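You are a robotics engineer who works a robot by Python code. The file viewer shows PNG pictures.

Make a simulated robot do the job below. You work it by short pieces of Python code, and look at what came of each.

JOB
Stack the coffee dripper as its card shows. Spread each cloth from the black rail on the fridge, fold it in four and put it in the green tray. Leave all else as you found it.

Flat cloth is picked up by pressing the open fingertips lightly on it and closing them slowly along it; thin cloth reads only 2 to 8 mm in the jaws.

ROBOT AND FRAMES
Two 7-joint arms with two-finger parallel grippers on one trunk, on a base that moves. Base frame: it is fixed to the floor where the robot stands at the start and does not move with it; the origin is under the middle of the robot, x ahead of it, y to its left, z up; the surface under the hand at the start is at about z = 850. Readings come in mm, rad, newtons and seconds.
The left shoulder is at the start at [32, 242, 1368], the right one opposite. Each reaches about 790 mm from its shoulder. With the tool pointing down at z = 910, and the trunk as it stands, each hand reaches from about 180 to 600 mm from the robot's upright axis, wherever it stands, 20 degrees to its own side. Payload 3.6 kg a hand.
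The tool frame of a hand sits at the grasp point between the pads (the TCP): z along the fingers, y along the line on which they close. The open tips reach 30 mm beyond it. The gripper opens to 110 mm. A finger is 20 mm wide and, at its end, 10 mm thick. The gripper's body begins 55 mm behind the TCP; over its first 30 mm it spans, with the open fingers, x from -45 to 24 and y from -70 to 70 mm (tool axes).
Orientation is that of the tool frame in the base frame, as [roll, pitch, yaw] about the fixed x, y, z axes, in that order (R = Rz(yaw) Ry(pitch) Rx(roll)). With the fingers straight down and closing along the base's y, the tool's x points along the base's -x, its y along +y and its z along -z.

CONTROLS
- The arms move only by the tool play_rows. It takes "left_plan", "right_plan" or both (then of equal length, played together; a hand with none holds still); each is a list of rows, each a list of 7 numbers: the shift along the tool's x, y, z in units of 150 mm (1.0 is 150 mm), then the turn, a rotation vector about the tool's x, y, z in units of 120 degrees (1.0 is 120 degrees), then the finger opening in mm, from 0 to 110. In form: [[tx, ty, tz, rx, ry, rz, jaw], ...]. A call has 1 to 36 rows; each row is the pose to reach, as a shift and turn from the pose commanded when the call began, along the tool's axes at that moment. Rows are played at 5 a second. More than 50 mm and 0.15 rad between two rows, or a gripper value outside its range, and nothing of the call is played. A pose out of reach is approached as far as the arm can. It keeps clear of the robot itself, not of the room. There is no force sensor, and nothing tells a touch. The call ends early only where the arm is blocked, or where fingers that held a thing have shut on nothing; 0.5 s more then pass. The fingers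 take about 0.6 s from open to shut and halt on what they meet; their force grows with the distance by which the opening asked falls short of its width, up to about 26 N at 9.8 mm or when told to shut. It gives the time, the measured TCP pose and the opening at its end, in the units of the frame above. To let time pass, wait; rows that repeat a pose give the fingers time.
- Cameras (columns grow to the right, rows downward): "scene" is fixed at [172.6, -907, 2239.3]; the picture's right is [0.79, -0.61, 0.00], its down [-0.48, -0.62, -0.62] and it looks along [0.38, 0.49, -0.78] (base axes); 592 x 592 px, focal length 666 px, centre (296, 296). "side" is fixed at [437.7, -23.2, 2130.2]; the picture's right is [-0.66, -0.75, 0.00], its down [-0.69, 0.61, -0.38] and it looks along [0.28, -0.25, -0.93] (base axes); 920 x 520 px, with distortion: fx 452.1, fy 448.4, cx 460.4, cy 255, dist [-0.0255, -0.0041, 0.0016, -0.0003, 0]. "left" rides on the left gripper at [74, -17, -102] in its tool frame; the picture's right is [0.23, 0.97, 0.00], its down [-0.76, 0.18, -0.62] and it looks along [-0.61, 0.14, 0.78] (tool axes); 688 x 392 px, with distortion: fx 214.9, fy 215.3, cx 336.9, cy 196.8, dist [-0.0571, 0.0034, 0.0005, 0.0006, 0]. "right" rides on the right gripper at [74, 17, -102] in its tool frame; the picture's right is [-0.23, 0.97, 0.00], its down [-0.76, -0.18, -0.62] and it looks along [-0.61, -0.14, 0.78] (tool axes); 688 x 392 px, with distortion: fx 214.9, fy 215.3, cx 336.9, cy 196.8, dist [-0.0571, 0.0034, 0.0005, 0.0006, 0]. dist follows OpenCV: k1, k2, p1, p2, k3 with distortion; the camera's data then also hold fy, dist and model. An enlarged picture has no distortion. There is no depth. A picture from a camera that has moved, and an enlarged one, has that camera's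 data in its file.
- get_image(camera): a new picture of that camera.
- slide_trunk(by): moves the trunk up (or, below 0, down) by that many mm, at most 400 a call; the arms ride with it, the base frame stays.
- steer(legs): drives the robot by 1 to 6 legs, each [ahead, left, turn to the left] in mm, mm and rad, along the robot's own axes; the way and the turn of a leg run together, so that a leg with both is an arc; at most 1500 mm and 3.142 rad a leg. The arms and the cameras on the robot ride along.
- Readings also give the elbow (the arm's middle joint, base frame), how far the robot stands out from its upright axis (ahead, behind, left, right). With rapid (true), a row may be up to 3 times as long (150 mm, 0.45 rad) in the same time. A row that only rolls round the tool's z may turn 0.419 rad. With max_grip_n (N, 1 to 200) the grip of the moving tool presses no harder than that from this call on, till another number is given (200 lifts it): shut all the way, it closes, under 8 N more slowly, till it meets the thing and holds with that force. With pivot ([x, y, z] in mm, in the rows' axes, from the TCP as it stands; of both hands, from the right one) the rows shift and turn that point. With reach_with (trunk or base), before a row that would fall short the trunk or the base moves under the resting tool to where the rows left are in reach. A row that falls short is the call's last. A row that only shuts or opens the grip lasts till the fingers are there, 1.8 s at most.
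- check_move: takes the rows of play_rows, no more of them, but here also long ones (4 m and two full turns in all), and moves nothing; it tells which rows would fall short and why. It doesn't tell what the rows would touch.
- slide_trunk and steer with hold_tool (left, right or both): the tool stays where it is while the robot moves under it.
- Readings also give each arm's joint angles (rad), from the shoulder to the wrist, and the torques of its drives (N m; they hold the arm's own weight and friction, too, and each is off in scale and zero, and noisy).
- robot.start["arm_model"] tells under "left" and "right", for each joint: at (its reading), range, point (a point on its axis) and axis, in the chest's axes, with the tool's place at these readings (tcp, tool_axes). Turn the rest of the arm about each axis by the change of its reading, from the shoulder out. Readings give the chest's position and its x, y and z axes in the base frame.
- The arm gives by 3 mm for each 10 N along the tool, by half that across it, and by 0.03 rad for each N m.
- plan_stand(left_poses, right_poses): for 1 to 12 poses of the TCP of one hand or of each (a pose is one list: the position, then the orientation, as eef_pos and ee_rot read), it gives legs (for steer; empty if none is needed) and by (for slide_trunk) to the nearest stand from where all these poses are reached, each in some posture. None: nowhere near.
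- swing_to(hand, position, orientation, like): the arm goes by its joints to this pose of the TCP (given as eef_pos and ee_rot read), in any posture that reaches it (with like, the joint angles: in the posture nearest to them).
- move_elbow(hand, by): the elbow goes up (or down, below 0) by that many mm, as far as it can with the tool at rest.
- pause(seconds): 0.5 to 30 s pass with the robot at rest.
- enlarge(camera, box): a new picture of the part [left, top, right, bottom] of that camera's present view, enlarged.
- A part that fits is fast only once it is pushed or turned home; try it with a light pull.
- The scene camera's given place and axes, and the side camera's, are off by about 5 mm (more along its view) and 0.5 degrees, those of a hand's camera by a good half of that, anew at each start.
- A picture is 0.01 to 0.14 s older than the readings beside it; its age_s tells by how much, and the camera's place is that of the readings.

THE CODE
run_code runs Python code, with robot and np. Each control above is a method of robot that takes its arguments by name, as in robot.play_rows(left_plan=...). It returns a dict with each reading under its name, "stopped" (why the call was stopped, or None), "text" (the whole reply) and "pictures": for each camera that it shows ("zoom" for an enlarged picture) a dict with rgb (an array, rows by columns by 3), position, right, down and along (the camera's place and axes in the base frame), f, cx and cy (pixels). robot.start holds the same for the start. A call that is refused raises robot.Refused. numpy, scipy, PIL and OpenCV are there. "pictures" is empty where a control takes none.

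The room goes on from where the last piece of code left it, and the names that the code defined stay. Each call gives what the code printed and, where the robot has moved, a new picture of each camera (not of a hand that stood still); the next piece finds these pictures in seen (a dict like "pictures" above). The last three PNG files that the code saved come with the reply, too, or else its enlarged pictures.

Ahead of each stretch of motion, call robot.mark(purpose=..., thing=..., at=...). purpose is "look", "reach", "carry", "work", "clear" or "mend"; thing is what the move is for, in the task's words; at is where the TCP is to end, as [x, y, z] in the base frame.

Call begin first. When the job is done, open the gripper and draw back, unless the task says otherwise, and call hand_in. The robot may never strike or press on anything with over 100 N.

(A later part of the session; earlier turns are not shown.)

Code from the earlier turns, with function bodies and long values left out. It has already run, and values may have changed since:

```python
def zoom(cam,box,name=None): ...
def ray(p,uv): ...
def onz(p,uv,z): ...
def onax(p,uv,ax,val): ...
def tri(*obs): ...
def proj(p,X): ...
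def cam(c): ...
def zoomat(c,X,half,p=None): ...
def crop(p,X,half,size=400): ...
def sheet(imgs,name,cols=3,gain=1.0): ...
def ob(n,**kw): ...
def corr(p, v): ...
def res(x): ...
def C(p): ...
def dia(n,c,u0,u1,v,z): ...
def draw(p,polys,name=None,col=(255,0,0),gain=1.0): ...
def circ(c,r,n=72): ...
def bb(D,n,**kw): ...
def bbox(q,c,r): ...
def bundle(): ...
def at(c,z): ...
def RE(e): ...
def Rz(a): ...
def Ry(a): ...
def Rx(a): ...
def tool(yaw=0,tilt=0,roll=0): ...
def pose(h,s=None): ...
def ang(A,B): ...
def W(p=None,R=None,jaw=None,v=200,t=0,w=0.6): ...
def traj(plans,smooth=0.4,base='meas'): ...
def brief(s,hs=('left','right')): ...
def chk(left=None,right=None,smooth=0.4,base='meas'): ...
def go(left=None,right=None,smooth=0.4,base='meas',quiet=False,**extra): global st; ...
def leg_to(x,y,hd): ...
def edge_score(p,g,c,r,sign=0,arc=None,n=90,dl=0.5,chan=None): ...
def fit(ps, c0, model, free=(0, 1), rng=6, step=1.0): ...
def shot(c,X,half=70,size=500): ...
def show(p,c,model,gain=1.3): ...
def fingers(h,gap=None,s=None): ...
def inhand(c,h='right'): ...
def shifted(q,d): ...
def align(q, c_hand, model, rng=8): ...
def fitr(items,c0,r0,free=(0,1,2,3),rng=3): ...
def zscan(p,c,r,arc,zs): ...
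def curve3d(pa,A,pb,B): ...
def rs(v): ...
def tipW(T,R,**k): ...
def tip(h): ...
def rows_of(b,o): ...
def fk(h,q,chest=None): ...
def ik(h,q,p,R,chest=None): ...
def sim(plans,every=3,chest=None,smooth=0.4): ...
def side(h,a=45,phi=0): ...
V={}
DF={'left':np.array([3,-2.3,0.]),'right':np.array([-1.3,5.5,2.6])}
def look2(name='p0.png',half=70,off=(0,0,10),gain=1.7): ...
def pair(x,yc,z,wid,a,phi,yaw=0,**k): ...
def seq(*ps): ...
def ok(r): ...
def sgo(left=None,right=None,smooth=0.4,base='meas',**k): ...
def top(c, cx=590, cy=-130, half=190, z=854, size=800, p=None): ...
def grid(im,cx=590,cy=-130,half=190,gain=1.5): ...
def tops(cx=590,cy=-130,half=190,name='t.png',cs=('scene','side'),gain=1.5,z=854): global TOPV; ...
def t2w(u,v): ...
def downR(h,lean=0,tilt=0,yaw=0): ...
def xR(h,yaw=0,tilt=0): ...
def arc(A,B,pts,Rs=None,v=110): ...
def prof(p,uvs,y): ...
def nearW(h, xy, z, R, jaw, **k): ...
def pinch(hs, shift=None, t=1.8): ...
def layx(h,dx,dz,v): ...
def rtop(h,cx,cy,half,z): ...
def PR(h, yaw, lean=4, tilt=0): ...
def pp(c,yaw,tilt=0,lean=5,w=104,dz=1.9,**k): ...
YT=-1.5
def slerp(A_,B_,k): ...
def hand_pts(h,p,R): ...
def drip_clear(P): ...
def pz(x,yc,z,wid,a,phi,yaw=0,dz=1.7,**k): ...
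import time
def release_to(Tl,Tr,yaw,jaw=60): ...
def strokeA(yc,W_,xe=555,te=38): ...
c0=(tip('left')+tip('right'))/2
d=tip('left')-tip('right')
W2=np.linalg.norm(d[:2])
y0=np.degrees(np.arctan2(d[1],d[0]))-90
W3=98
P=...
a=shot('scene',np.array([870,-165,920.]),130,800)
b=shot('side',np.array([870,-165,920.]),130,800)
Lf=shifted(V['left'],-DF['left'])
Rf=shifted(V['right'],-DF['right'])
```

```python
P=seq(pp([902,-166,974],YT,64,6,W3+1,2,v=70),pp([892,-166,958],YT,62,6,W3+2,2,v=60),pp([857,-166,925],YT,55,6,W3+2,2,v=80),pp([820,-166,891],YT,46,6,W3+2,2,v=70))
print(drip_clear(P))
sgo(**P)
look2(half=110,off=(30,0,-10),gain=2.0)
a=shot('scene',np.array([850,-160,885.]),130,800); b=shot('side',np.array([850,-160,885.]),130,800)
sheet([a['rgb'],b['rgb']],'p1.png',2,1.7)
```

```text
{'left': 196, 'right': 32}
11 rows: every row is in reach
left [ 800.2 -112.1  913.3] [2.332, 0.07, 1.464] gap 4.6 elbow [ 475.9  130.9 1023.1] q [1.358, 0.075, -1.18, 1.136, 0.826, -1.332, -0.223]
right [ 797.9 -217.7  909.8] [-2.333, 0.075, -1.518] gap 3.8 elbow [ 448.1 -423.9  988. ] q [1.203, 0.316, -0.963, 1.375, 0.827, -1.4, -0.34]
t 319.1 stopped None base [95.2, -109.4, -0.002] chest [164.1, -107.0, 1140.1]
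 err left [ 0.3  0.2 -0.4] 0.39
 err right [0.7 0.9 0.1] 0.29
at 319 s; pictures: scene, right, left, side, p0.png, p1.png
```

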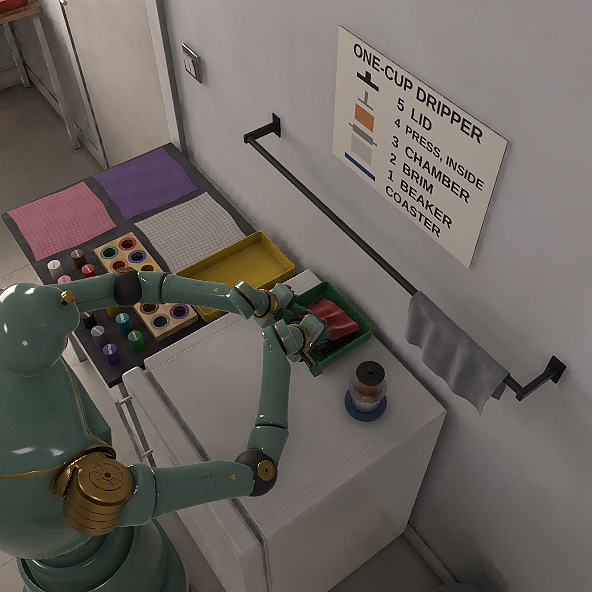

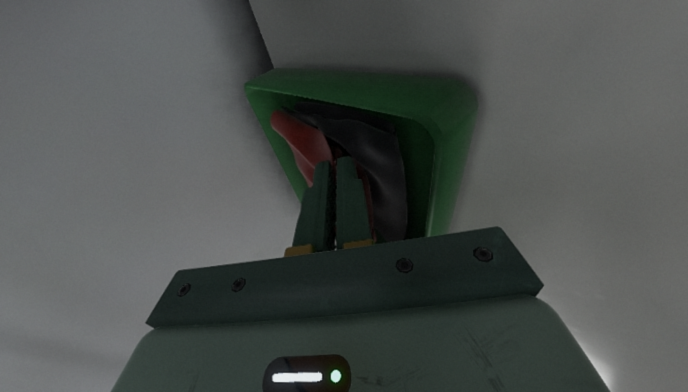

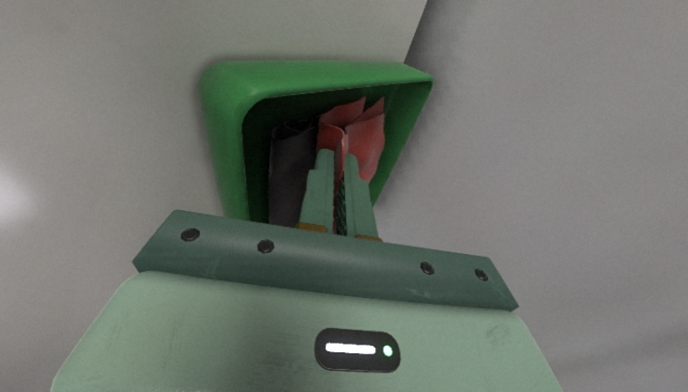

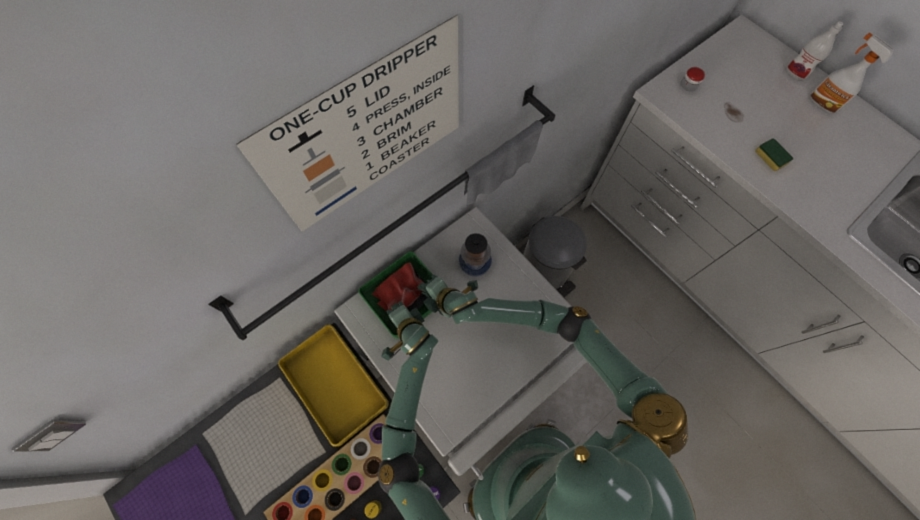

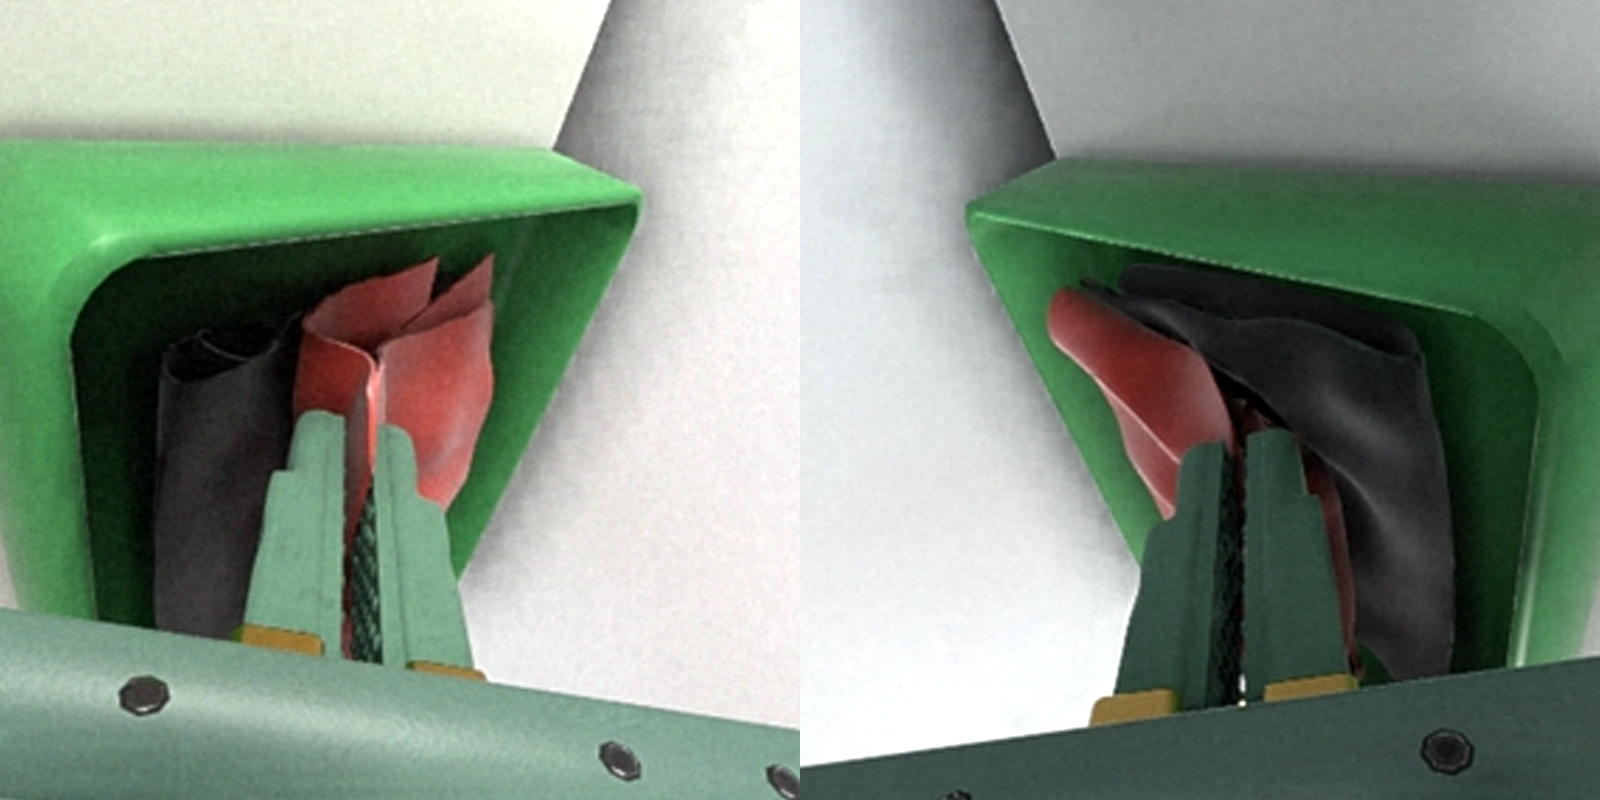

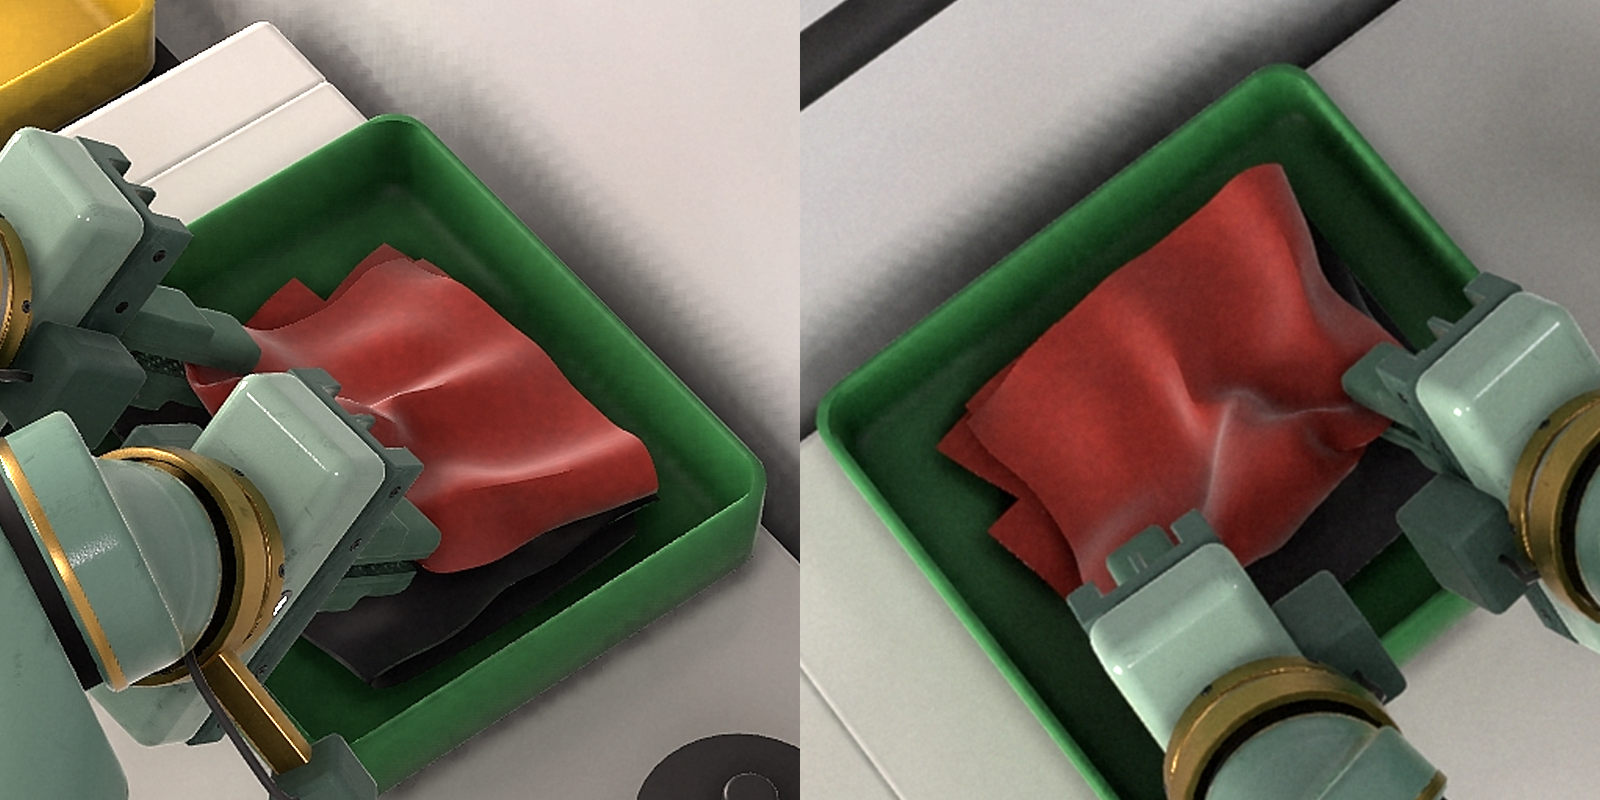

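```python
P=seq(pp([805,-166,890],YT,43,6,W3+6,2,v=40))
print(drip_clear(P))
sgo(**P,smooth=0.2)
look2(half=110,off=(35,0,-10),gain=2.0)
a=shot('scene',np.array([850,-160,885.]),130,800); b=shot('side',np.array([850,-160,885.]),130,800)
sheet([a['rgb'],b['rgb']],'p1.png',2,1.7)
```

```text
{'left': 205, 'right': 39}
3 rows: every row is in reach
left [ 786.3 -110.2  914. ] [2.391, 0.078, 1.475] gap 4.6 elbow [ 477.1  138.1 1025. ] q [1.37, 0.099, -1.189, 1.194, 0.922, -1.419, -0.18]
right [ 783.5 -221.4  909.9] [-2.386, 0.084, -1.522] gap 3.8 elbow [ 445. -431.  986.] q [1.194, 0.339, -0.946, 1.433, 0.908, -1.487, -0.314]
t 320.2 stopped None base [95.2, -109.4, -0.002] chest [164.3, -106.8, 1138.9]
 err left [0.2 0.2 0.2] 0.2
 err right [ 0.3 -0.8  0.1] 0.49
at 320 s; pictures: scene, right, left, side, p0.png, p1.png
```

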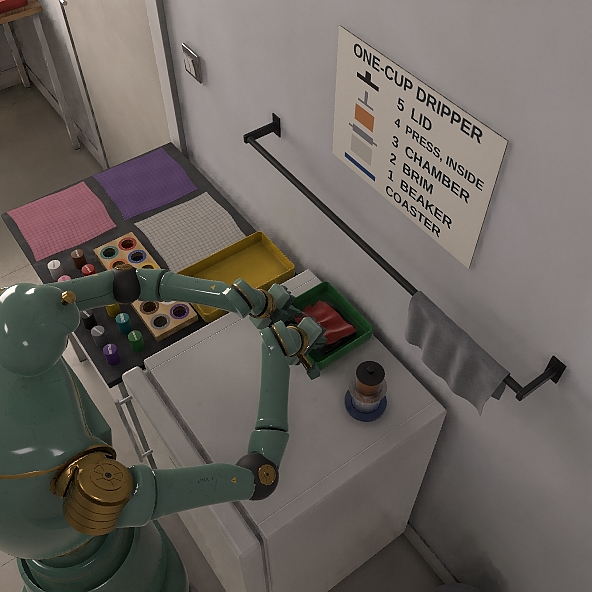

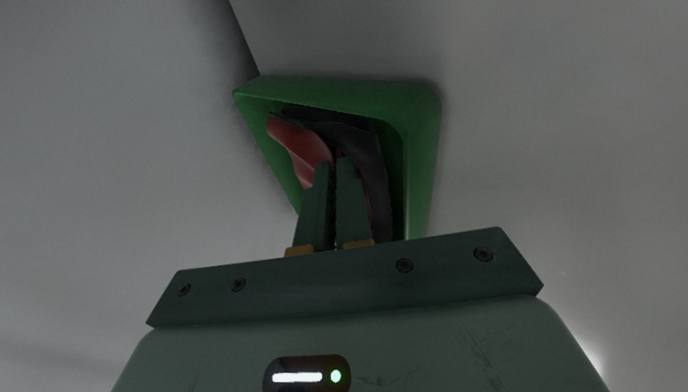

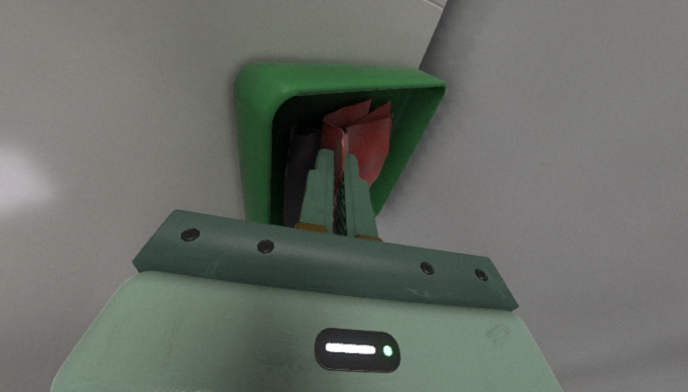

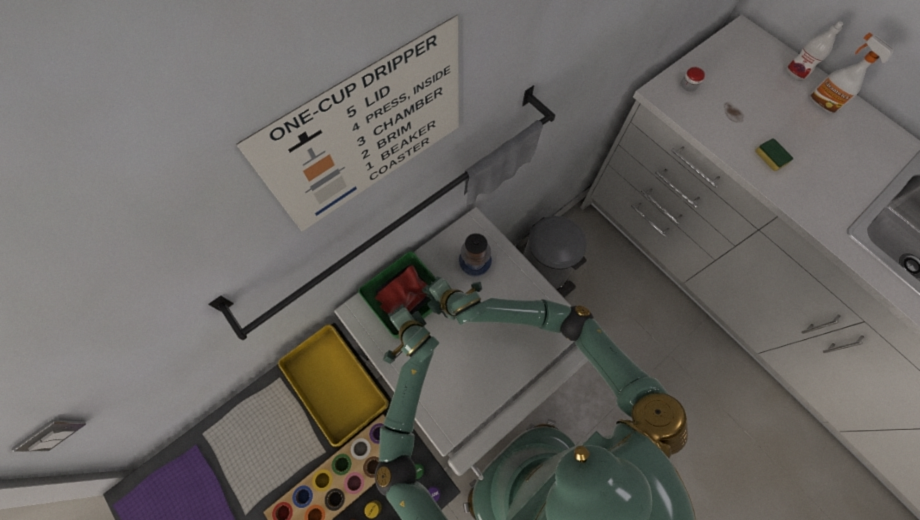

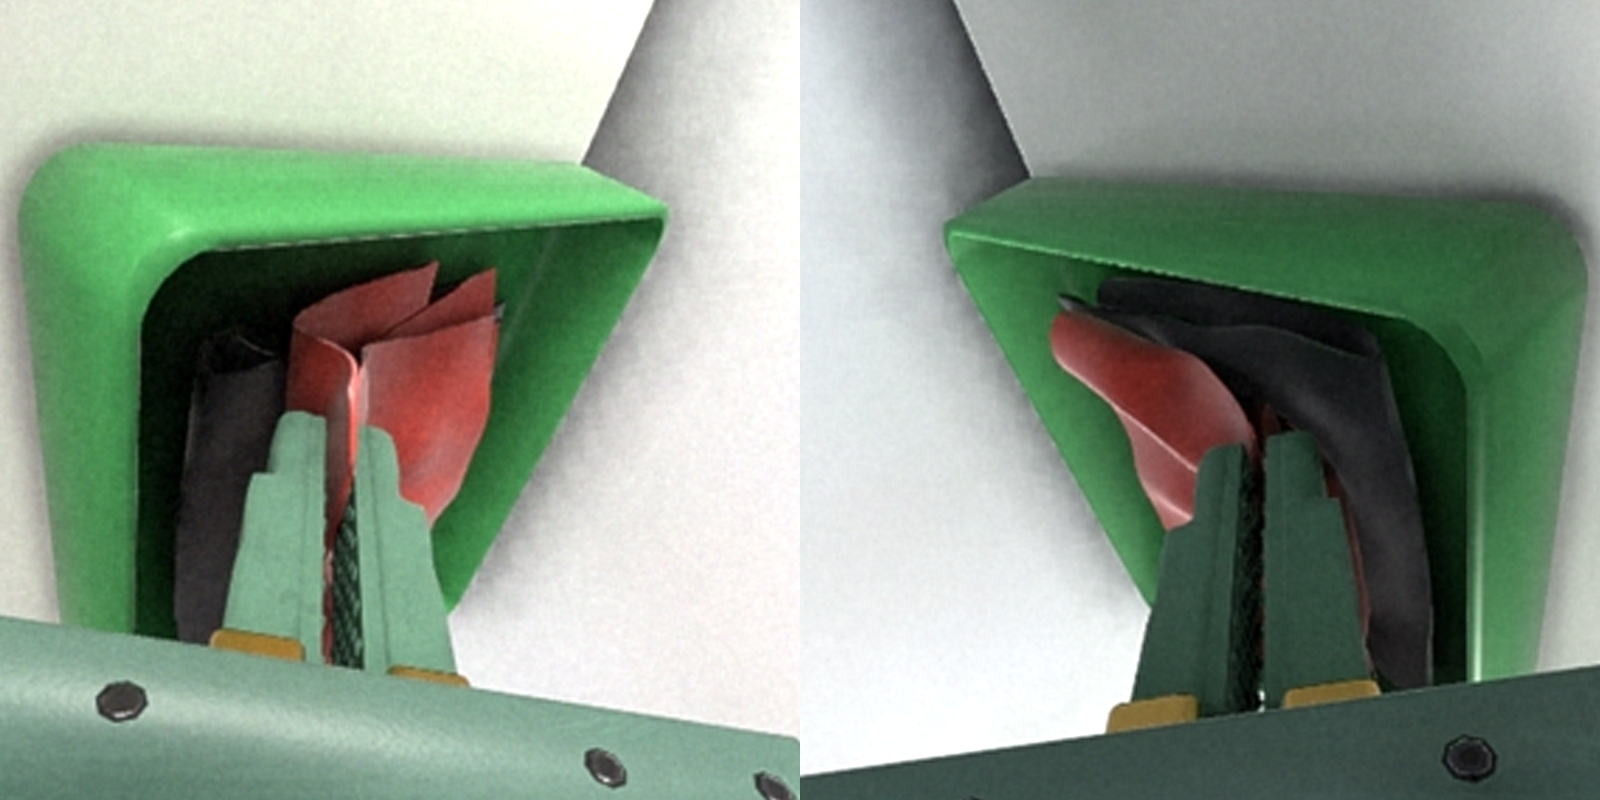

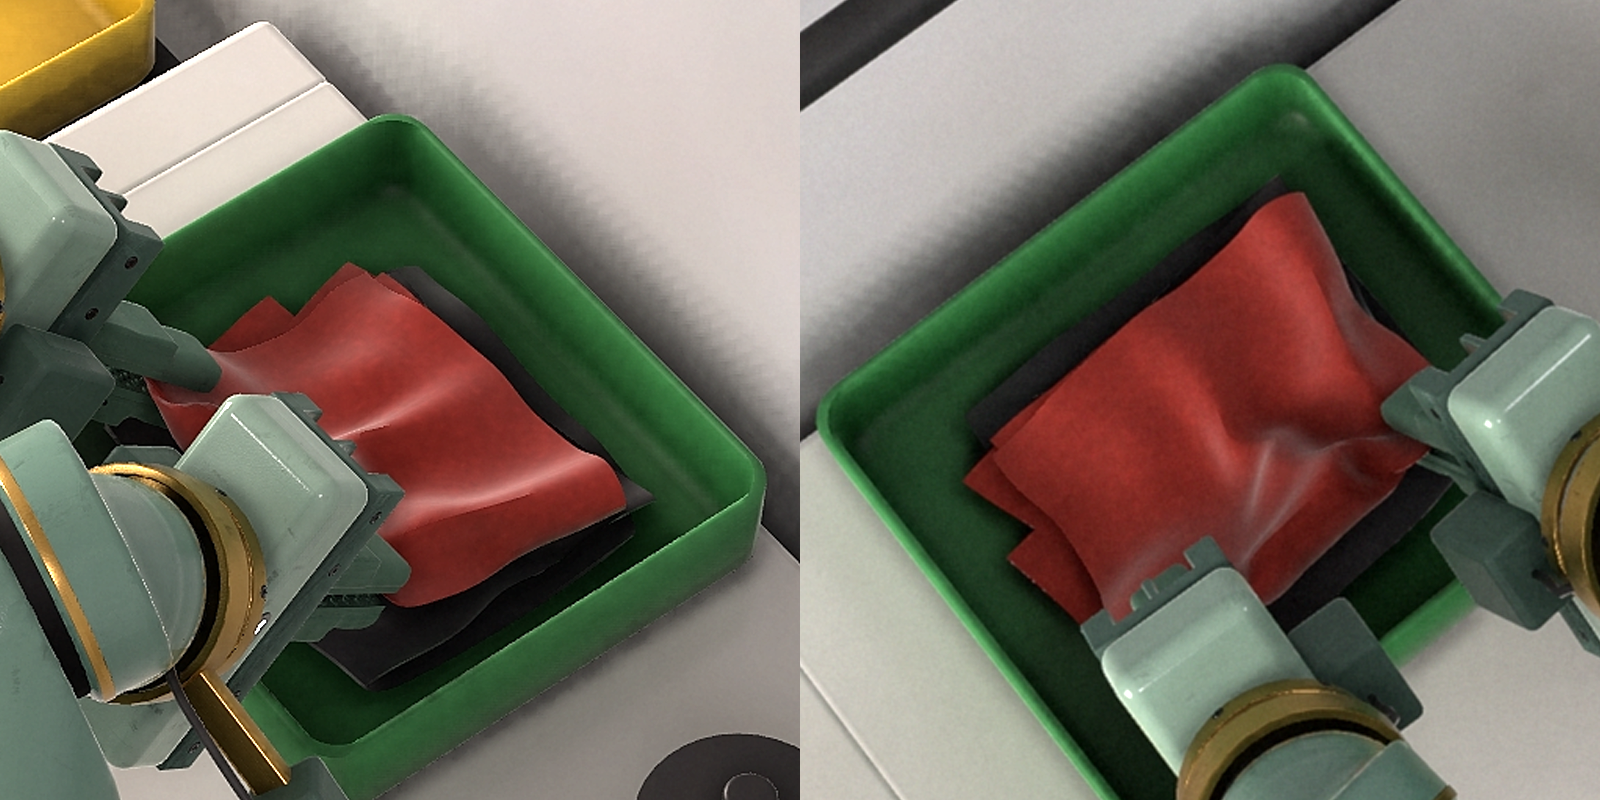

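```python
W4=W3+5
P=seq(pp([850,-166,935],YT,54,6,W4,2,v=110),pp([895,-166,980],YT,63,6,W4,2,v=110),pp([912,-166,992],YT,66,6,W4,2,v=70),pp([924,-166,986],YT,66,6,W4,2,v=50))
print(drip_clear(P))
robot.mark(purpose='mend',thing='red cloth',at=[897,-220,996])
sgo(**P)
time.sleep(0.5)
look2(half=100,off=(5,0,-45),gain=1.9)
a=shot('scene',np.array([900,-165,920.]),120,800); b=shot('side',np.array([900,-165,920.]),120,800)
sheet([a['rgb'],b['rgb']],'p1.png',2,1.7)
```

```text
{'left': 199, 'right': 36}
11 rows: every row is in reach
left [ 897.8 -110.8 1000.9] [1.989, 0.044, 1.452] gap 4.6 elbow [ 486.9   78.1 1080. ] q [1.553, -0.091, -1.239, 0.648, 0.539, -0.826, -0.354]
right [ 894.6 -219.   996.1] [-1.988, 0.038, -1.505] gap 3.8 elbow [ 476.8 -385.  1035. ] q [1.388, 0.192, -0.988, 1.007, 0.503, -0.951, -0.482]
t 322.9 stopped None base [95.2, -109.4, -0.002] chest [164.4, -106.8, 1138.9]
 err left [-0.4 -0.1  0.8] 0.21
 err right [-0.7  0.9 -0. ] 0.34
at 323 s; pictures: scene, right, left, side, p0.png, p1.png
```

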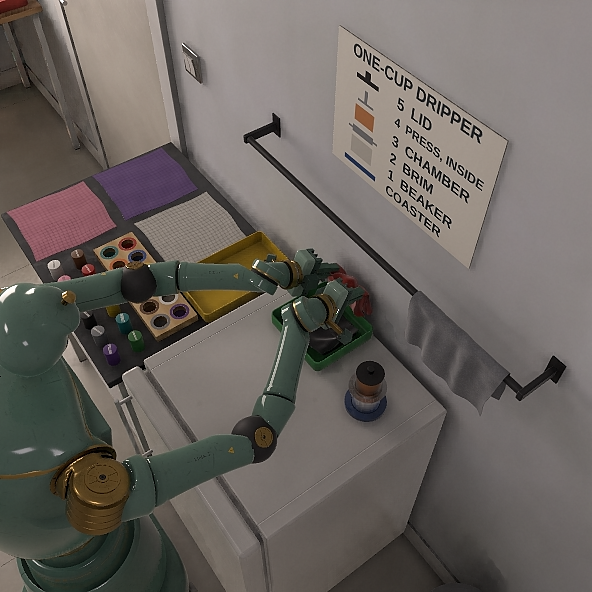

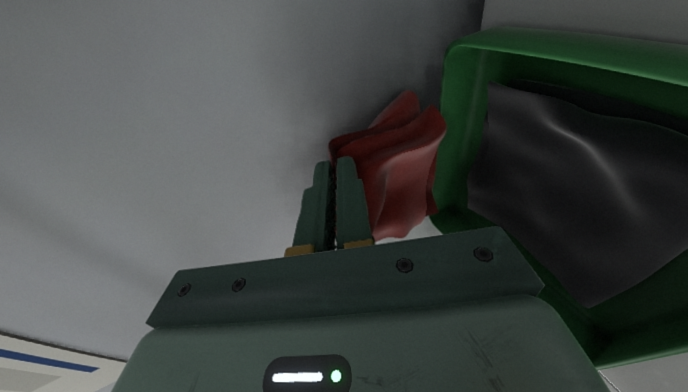

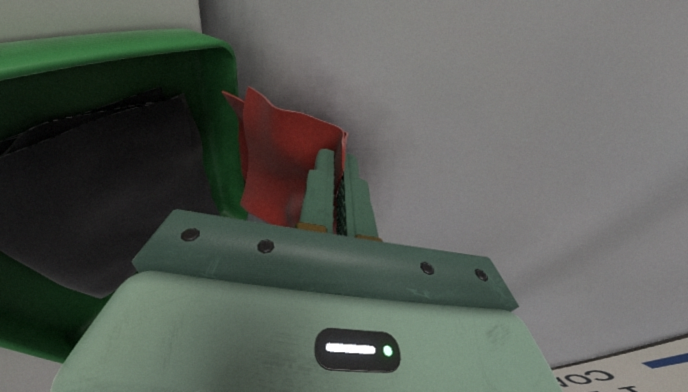

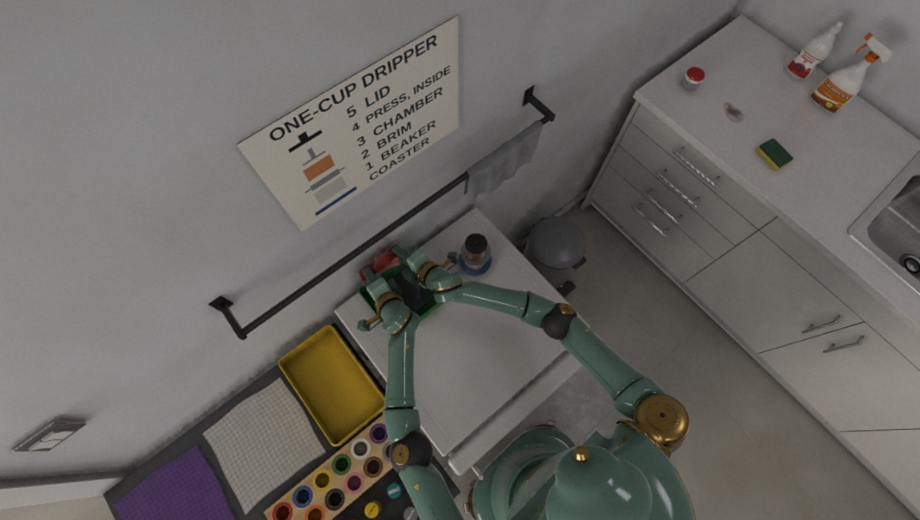

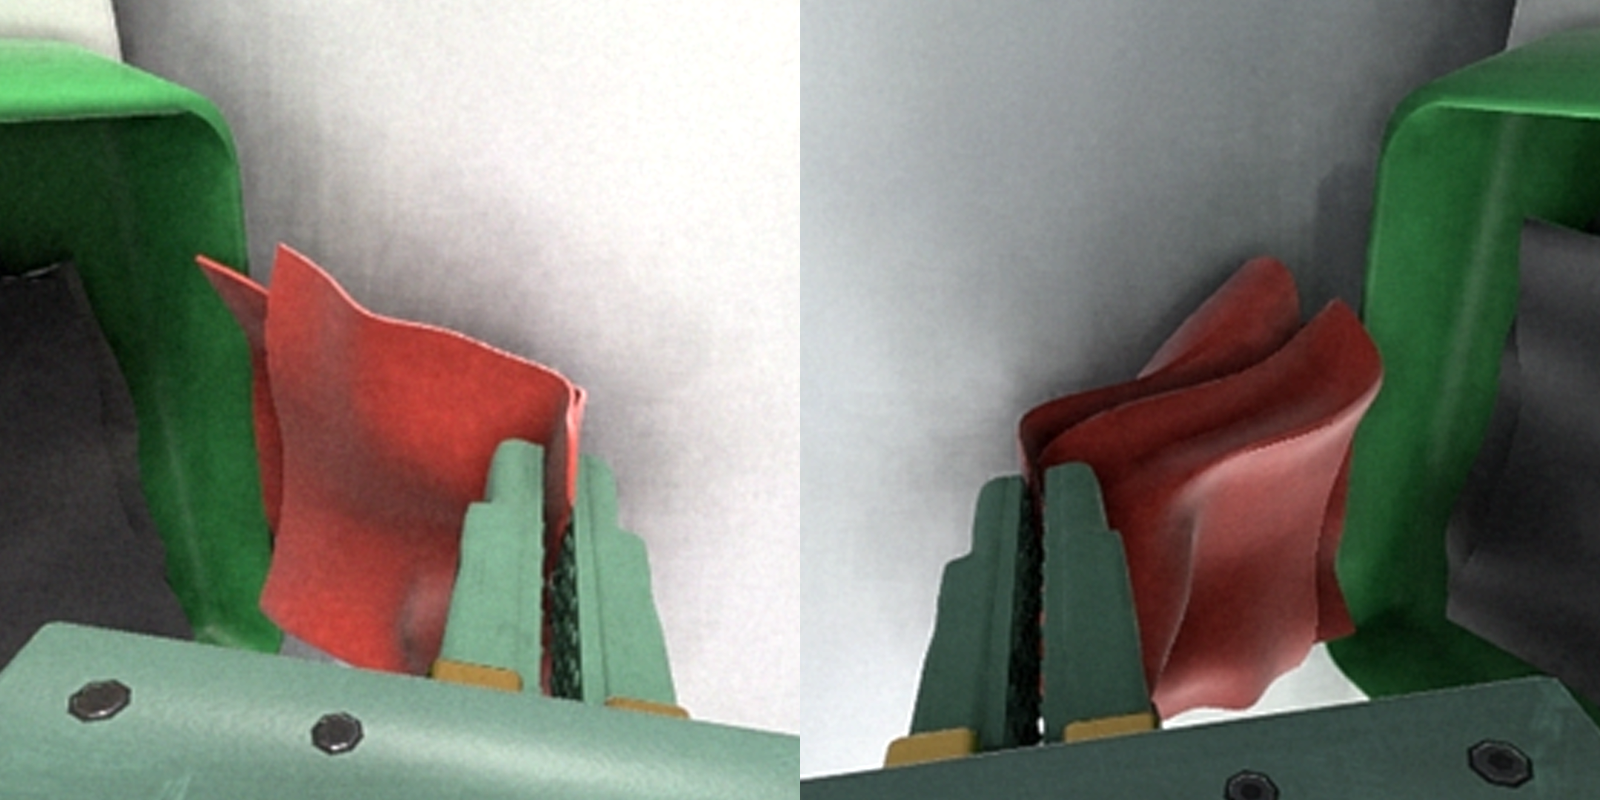

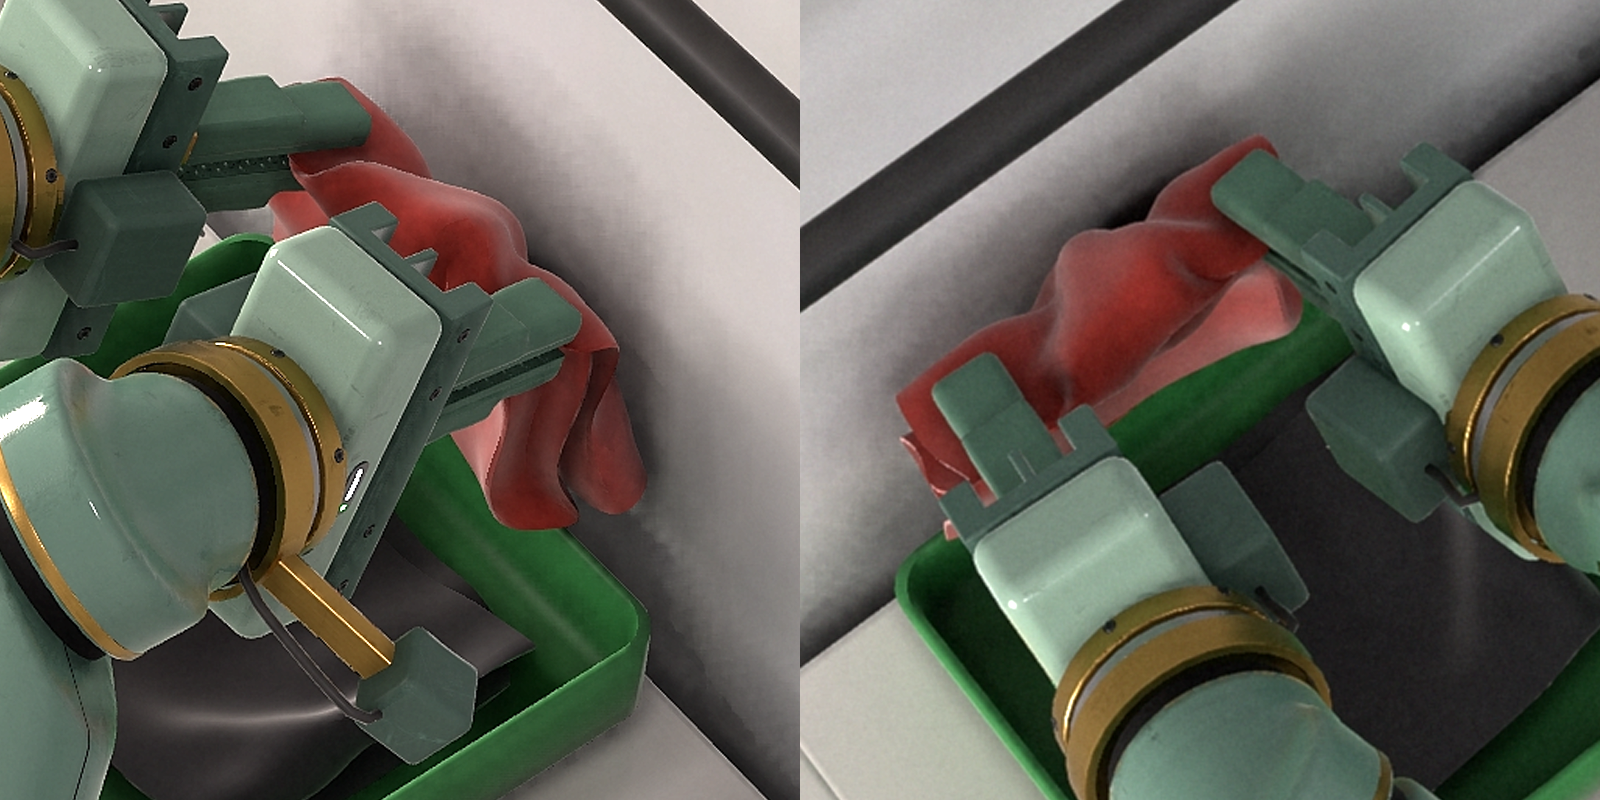

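```python
P=seq(pp([927,-166,969],YT,66,6,W4,2,v=45),pp([917,-166,953],YT,66,6,W4,2,v=50),pp([886,-166,928],YT,62,6,W4,2,v=70),pp([850,-166,906],YT,56,6,W4,2,v=70),pp([817,-166,891],YT,47,6,W4,2,v=60))
print(drip_clear(P))
sgo(**P)
look2(half=110,off=(35,0,-10),gain=2.0)
a=shot('scene',np.array([850,-160,885.]),130,800); b=shot('side',np.array([850,-160,885.]),130,800)
sheet([a['rgb'],b['rgb']],'p1.png',2,1.7)
```

```text
{'left': 198, 'right': 20}
15 rows: every row is in reach
left [ 796.7 -109.9  912.3] [2.312, 0.07, 1.461] gap 4.6 elbow [ 475.2  137.9 1020.1] q [1.353, 0.099, -1.197, 1.18, 0.81, -1.33, -0.195]
right [ 794.1 -220.7  908.6] [-2.318, 0.068, -1.518] gap 3.8 elbow [ 445.  -429.2  983.9] q [1.187, 0.332, -0.962, 1.41, 0.806, -1.401, -0.332]
t 326.4 stopped None base [95.2, -109.4, -0.002] chest [164.2, -106.8, 1139.2]
 err left [ 0.1  0.9 -1. ] 0.53
 err right [ 0.3 -0.7 -0.7] 0.23
at 326 s; pictures: scene, right, left, side, p0.png, p1.png
```

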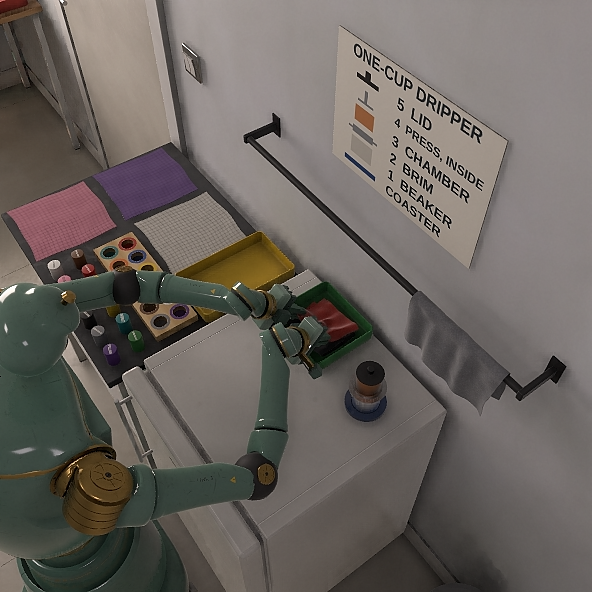

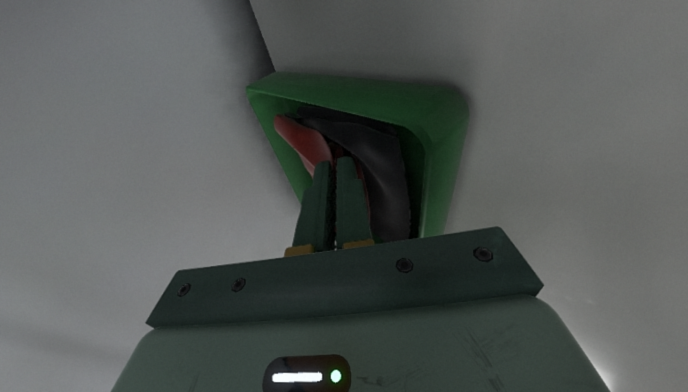

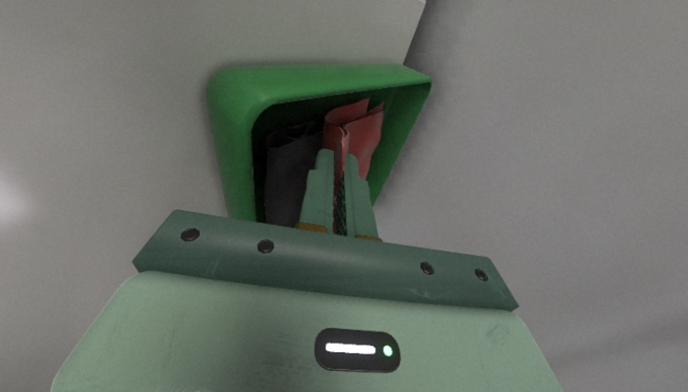

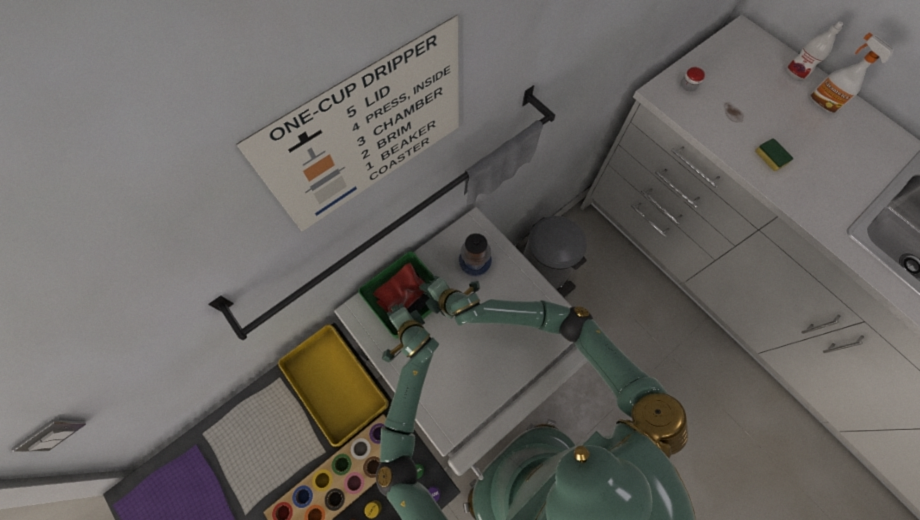

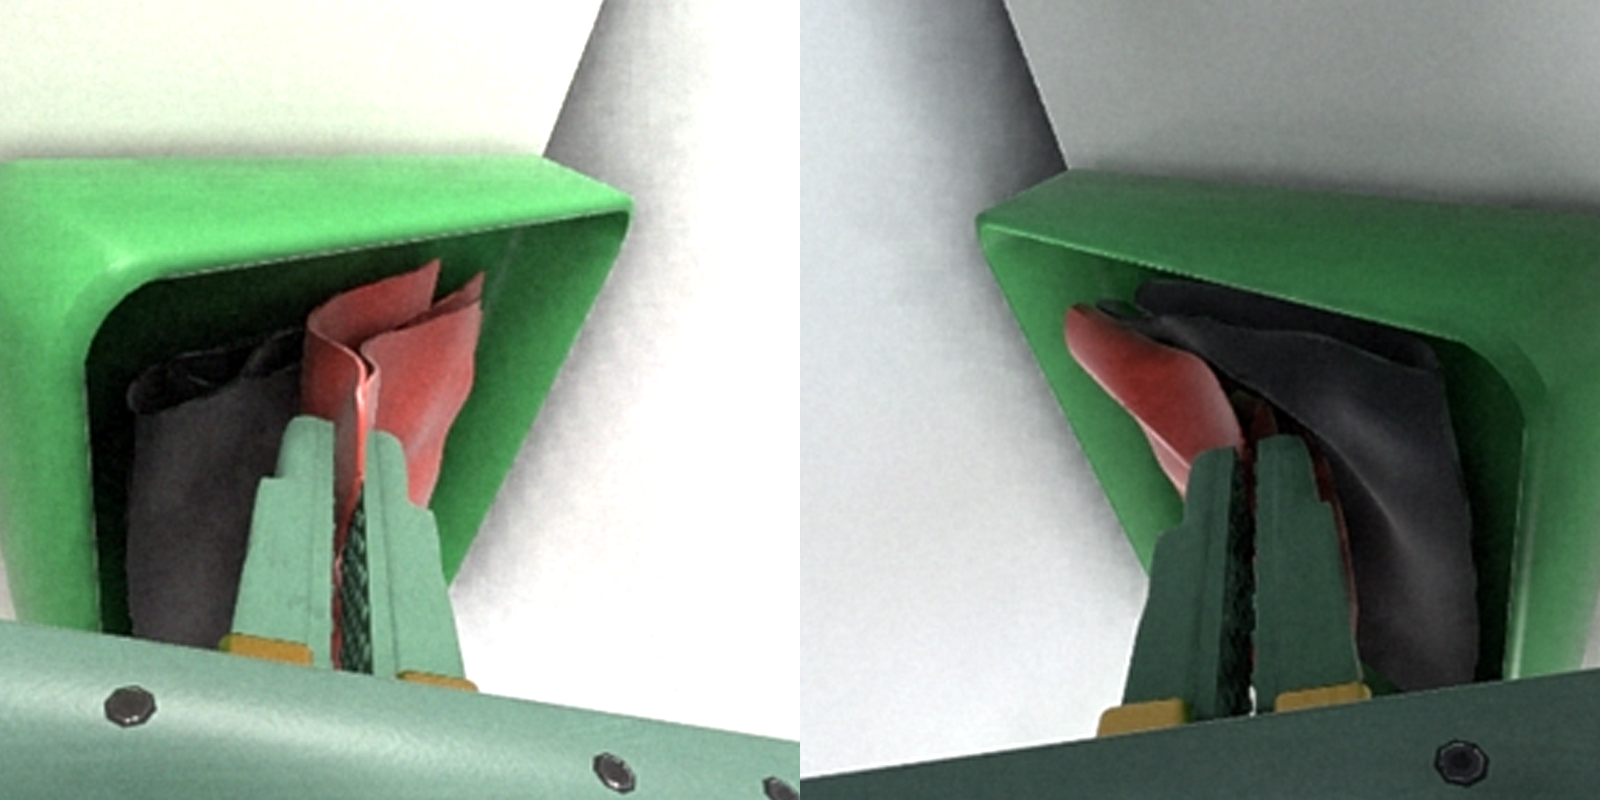

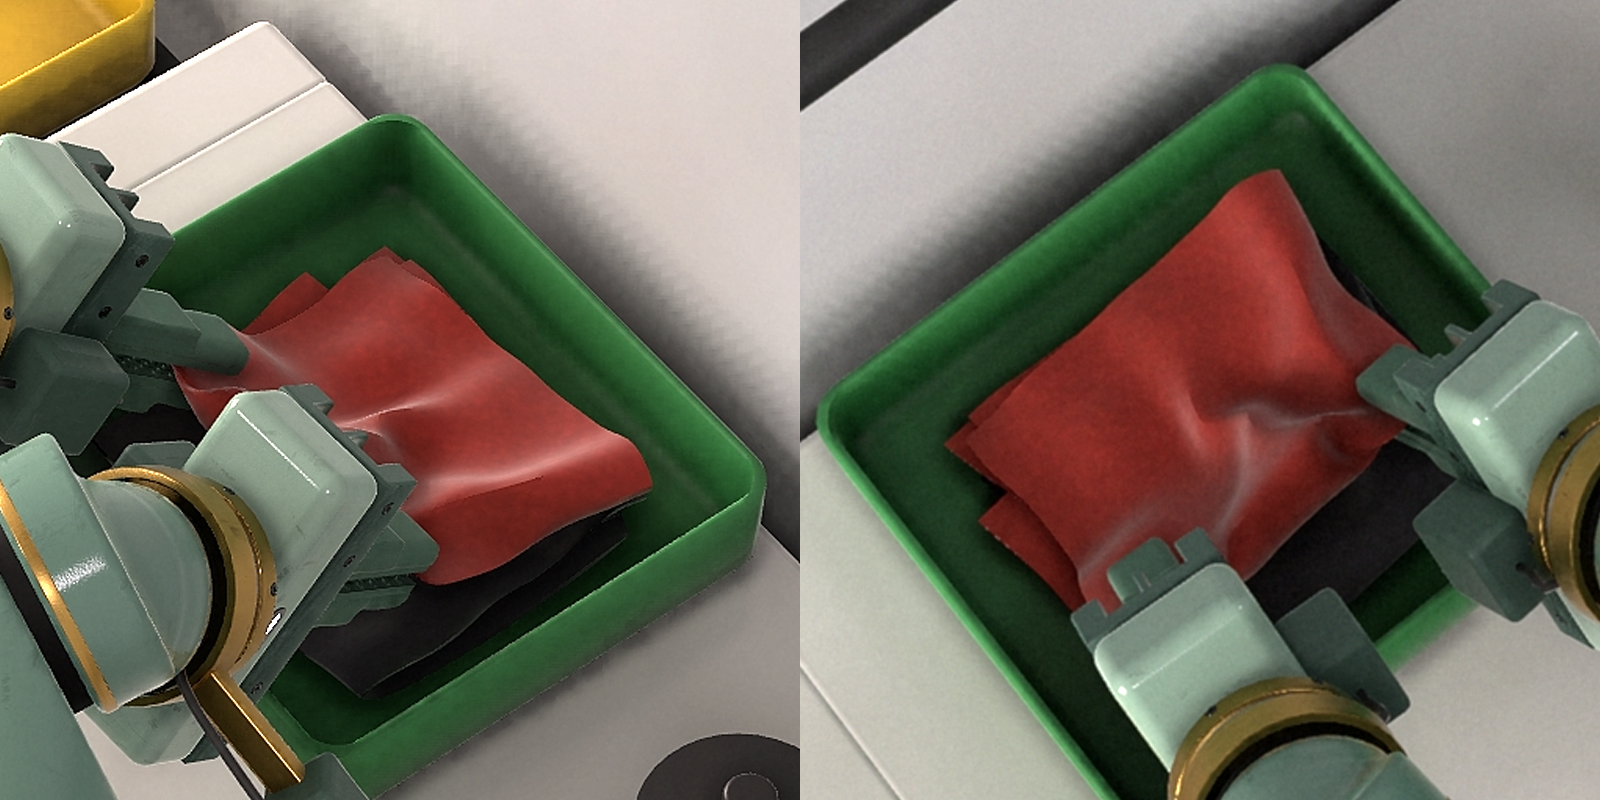

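```python
P=seq(pp([812,-166,894],YT,46,6,W4+3,2,jaw=22,t=0.6),pp([786,-165,921],YT,46,6,W4+14,2,jaw=24,v=70),pp([735,-170,985],YT,48,8,150,2,jaw=30,v=160))
print(drip_clear(P))
robot.mark(purpose='clear',thing='red cloth',at=[712,-248,1003])
sgo(**P)
a=shot('scene',np.array([850,-160,875.]),120,800); b=shot('side',np.array([850,-160,875.]),120,800)
sheet([a['rgb'],b['rgb']],'p1.png',2,1.7)
V['left']=shot('left',np.array([850,-160,870.]),110,800); V['right']=shot('right',np.array([850,-165,867.]),110,800)
sheet([V['left']['rgb'],V['right']['rgb']],'p0.png',2,2.0)
```

```text
{'left': 206, 'right': 38}
11 rows: every row is in reach
left [ 715.6  -91.2 1007.7] [2.305, 0.091, 1.448] gap 29.3 elbow [ 474.  188. 1032.] q [1.377, 0.258, -1.089, 1.703, 1.073, -1.822, 0.075]
right [ 710.5 -247.9 1003.3] [-2.295, 0.096, -1.497] gap 29.3 elbow [ 427.  -485.   996.9] q [1.18, 0.518, -0.84, 1.909, 1.096, -1.822, -0.091]
t 329.1 stopped None base [95.2, -109.4, -0.002] chest [164.1, -107.0, 1139.9]
 err left [ 0.6 -0.9  0.8] 0.54
 err right [-0.4  0.7  0.4] 0.38
at 329 s; pictures: scene, right, left, side, p1.png, p0.png
```

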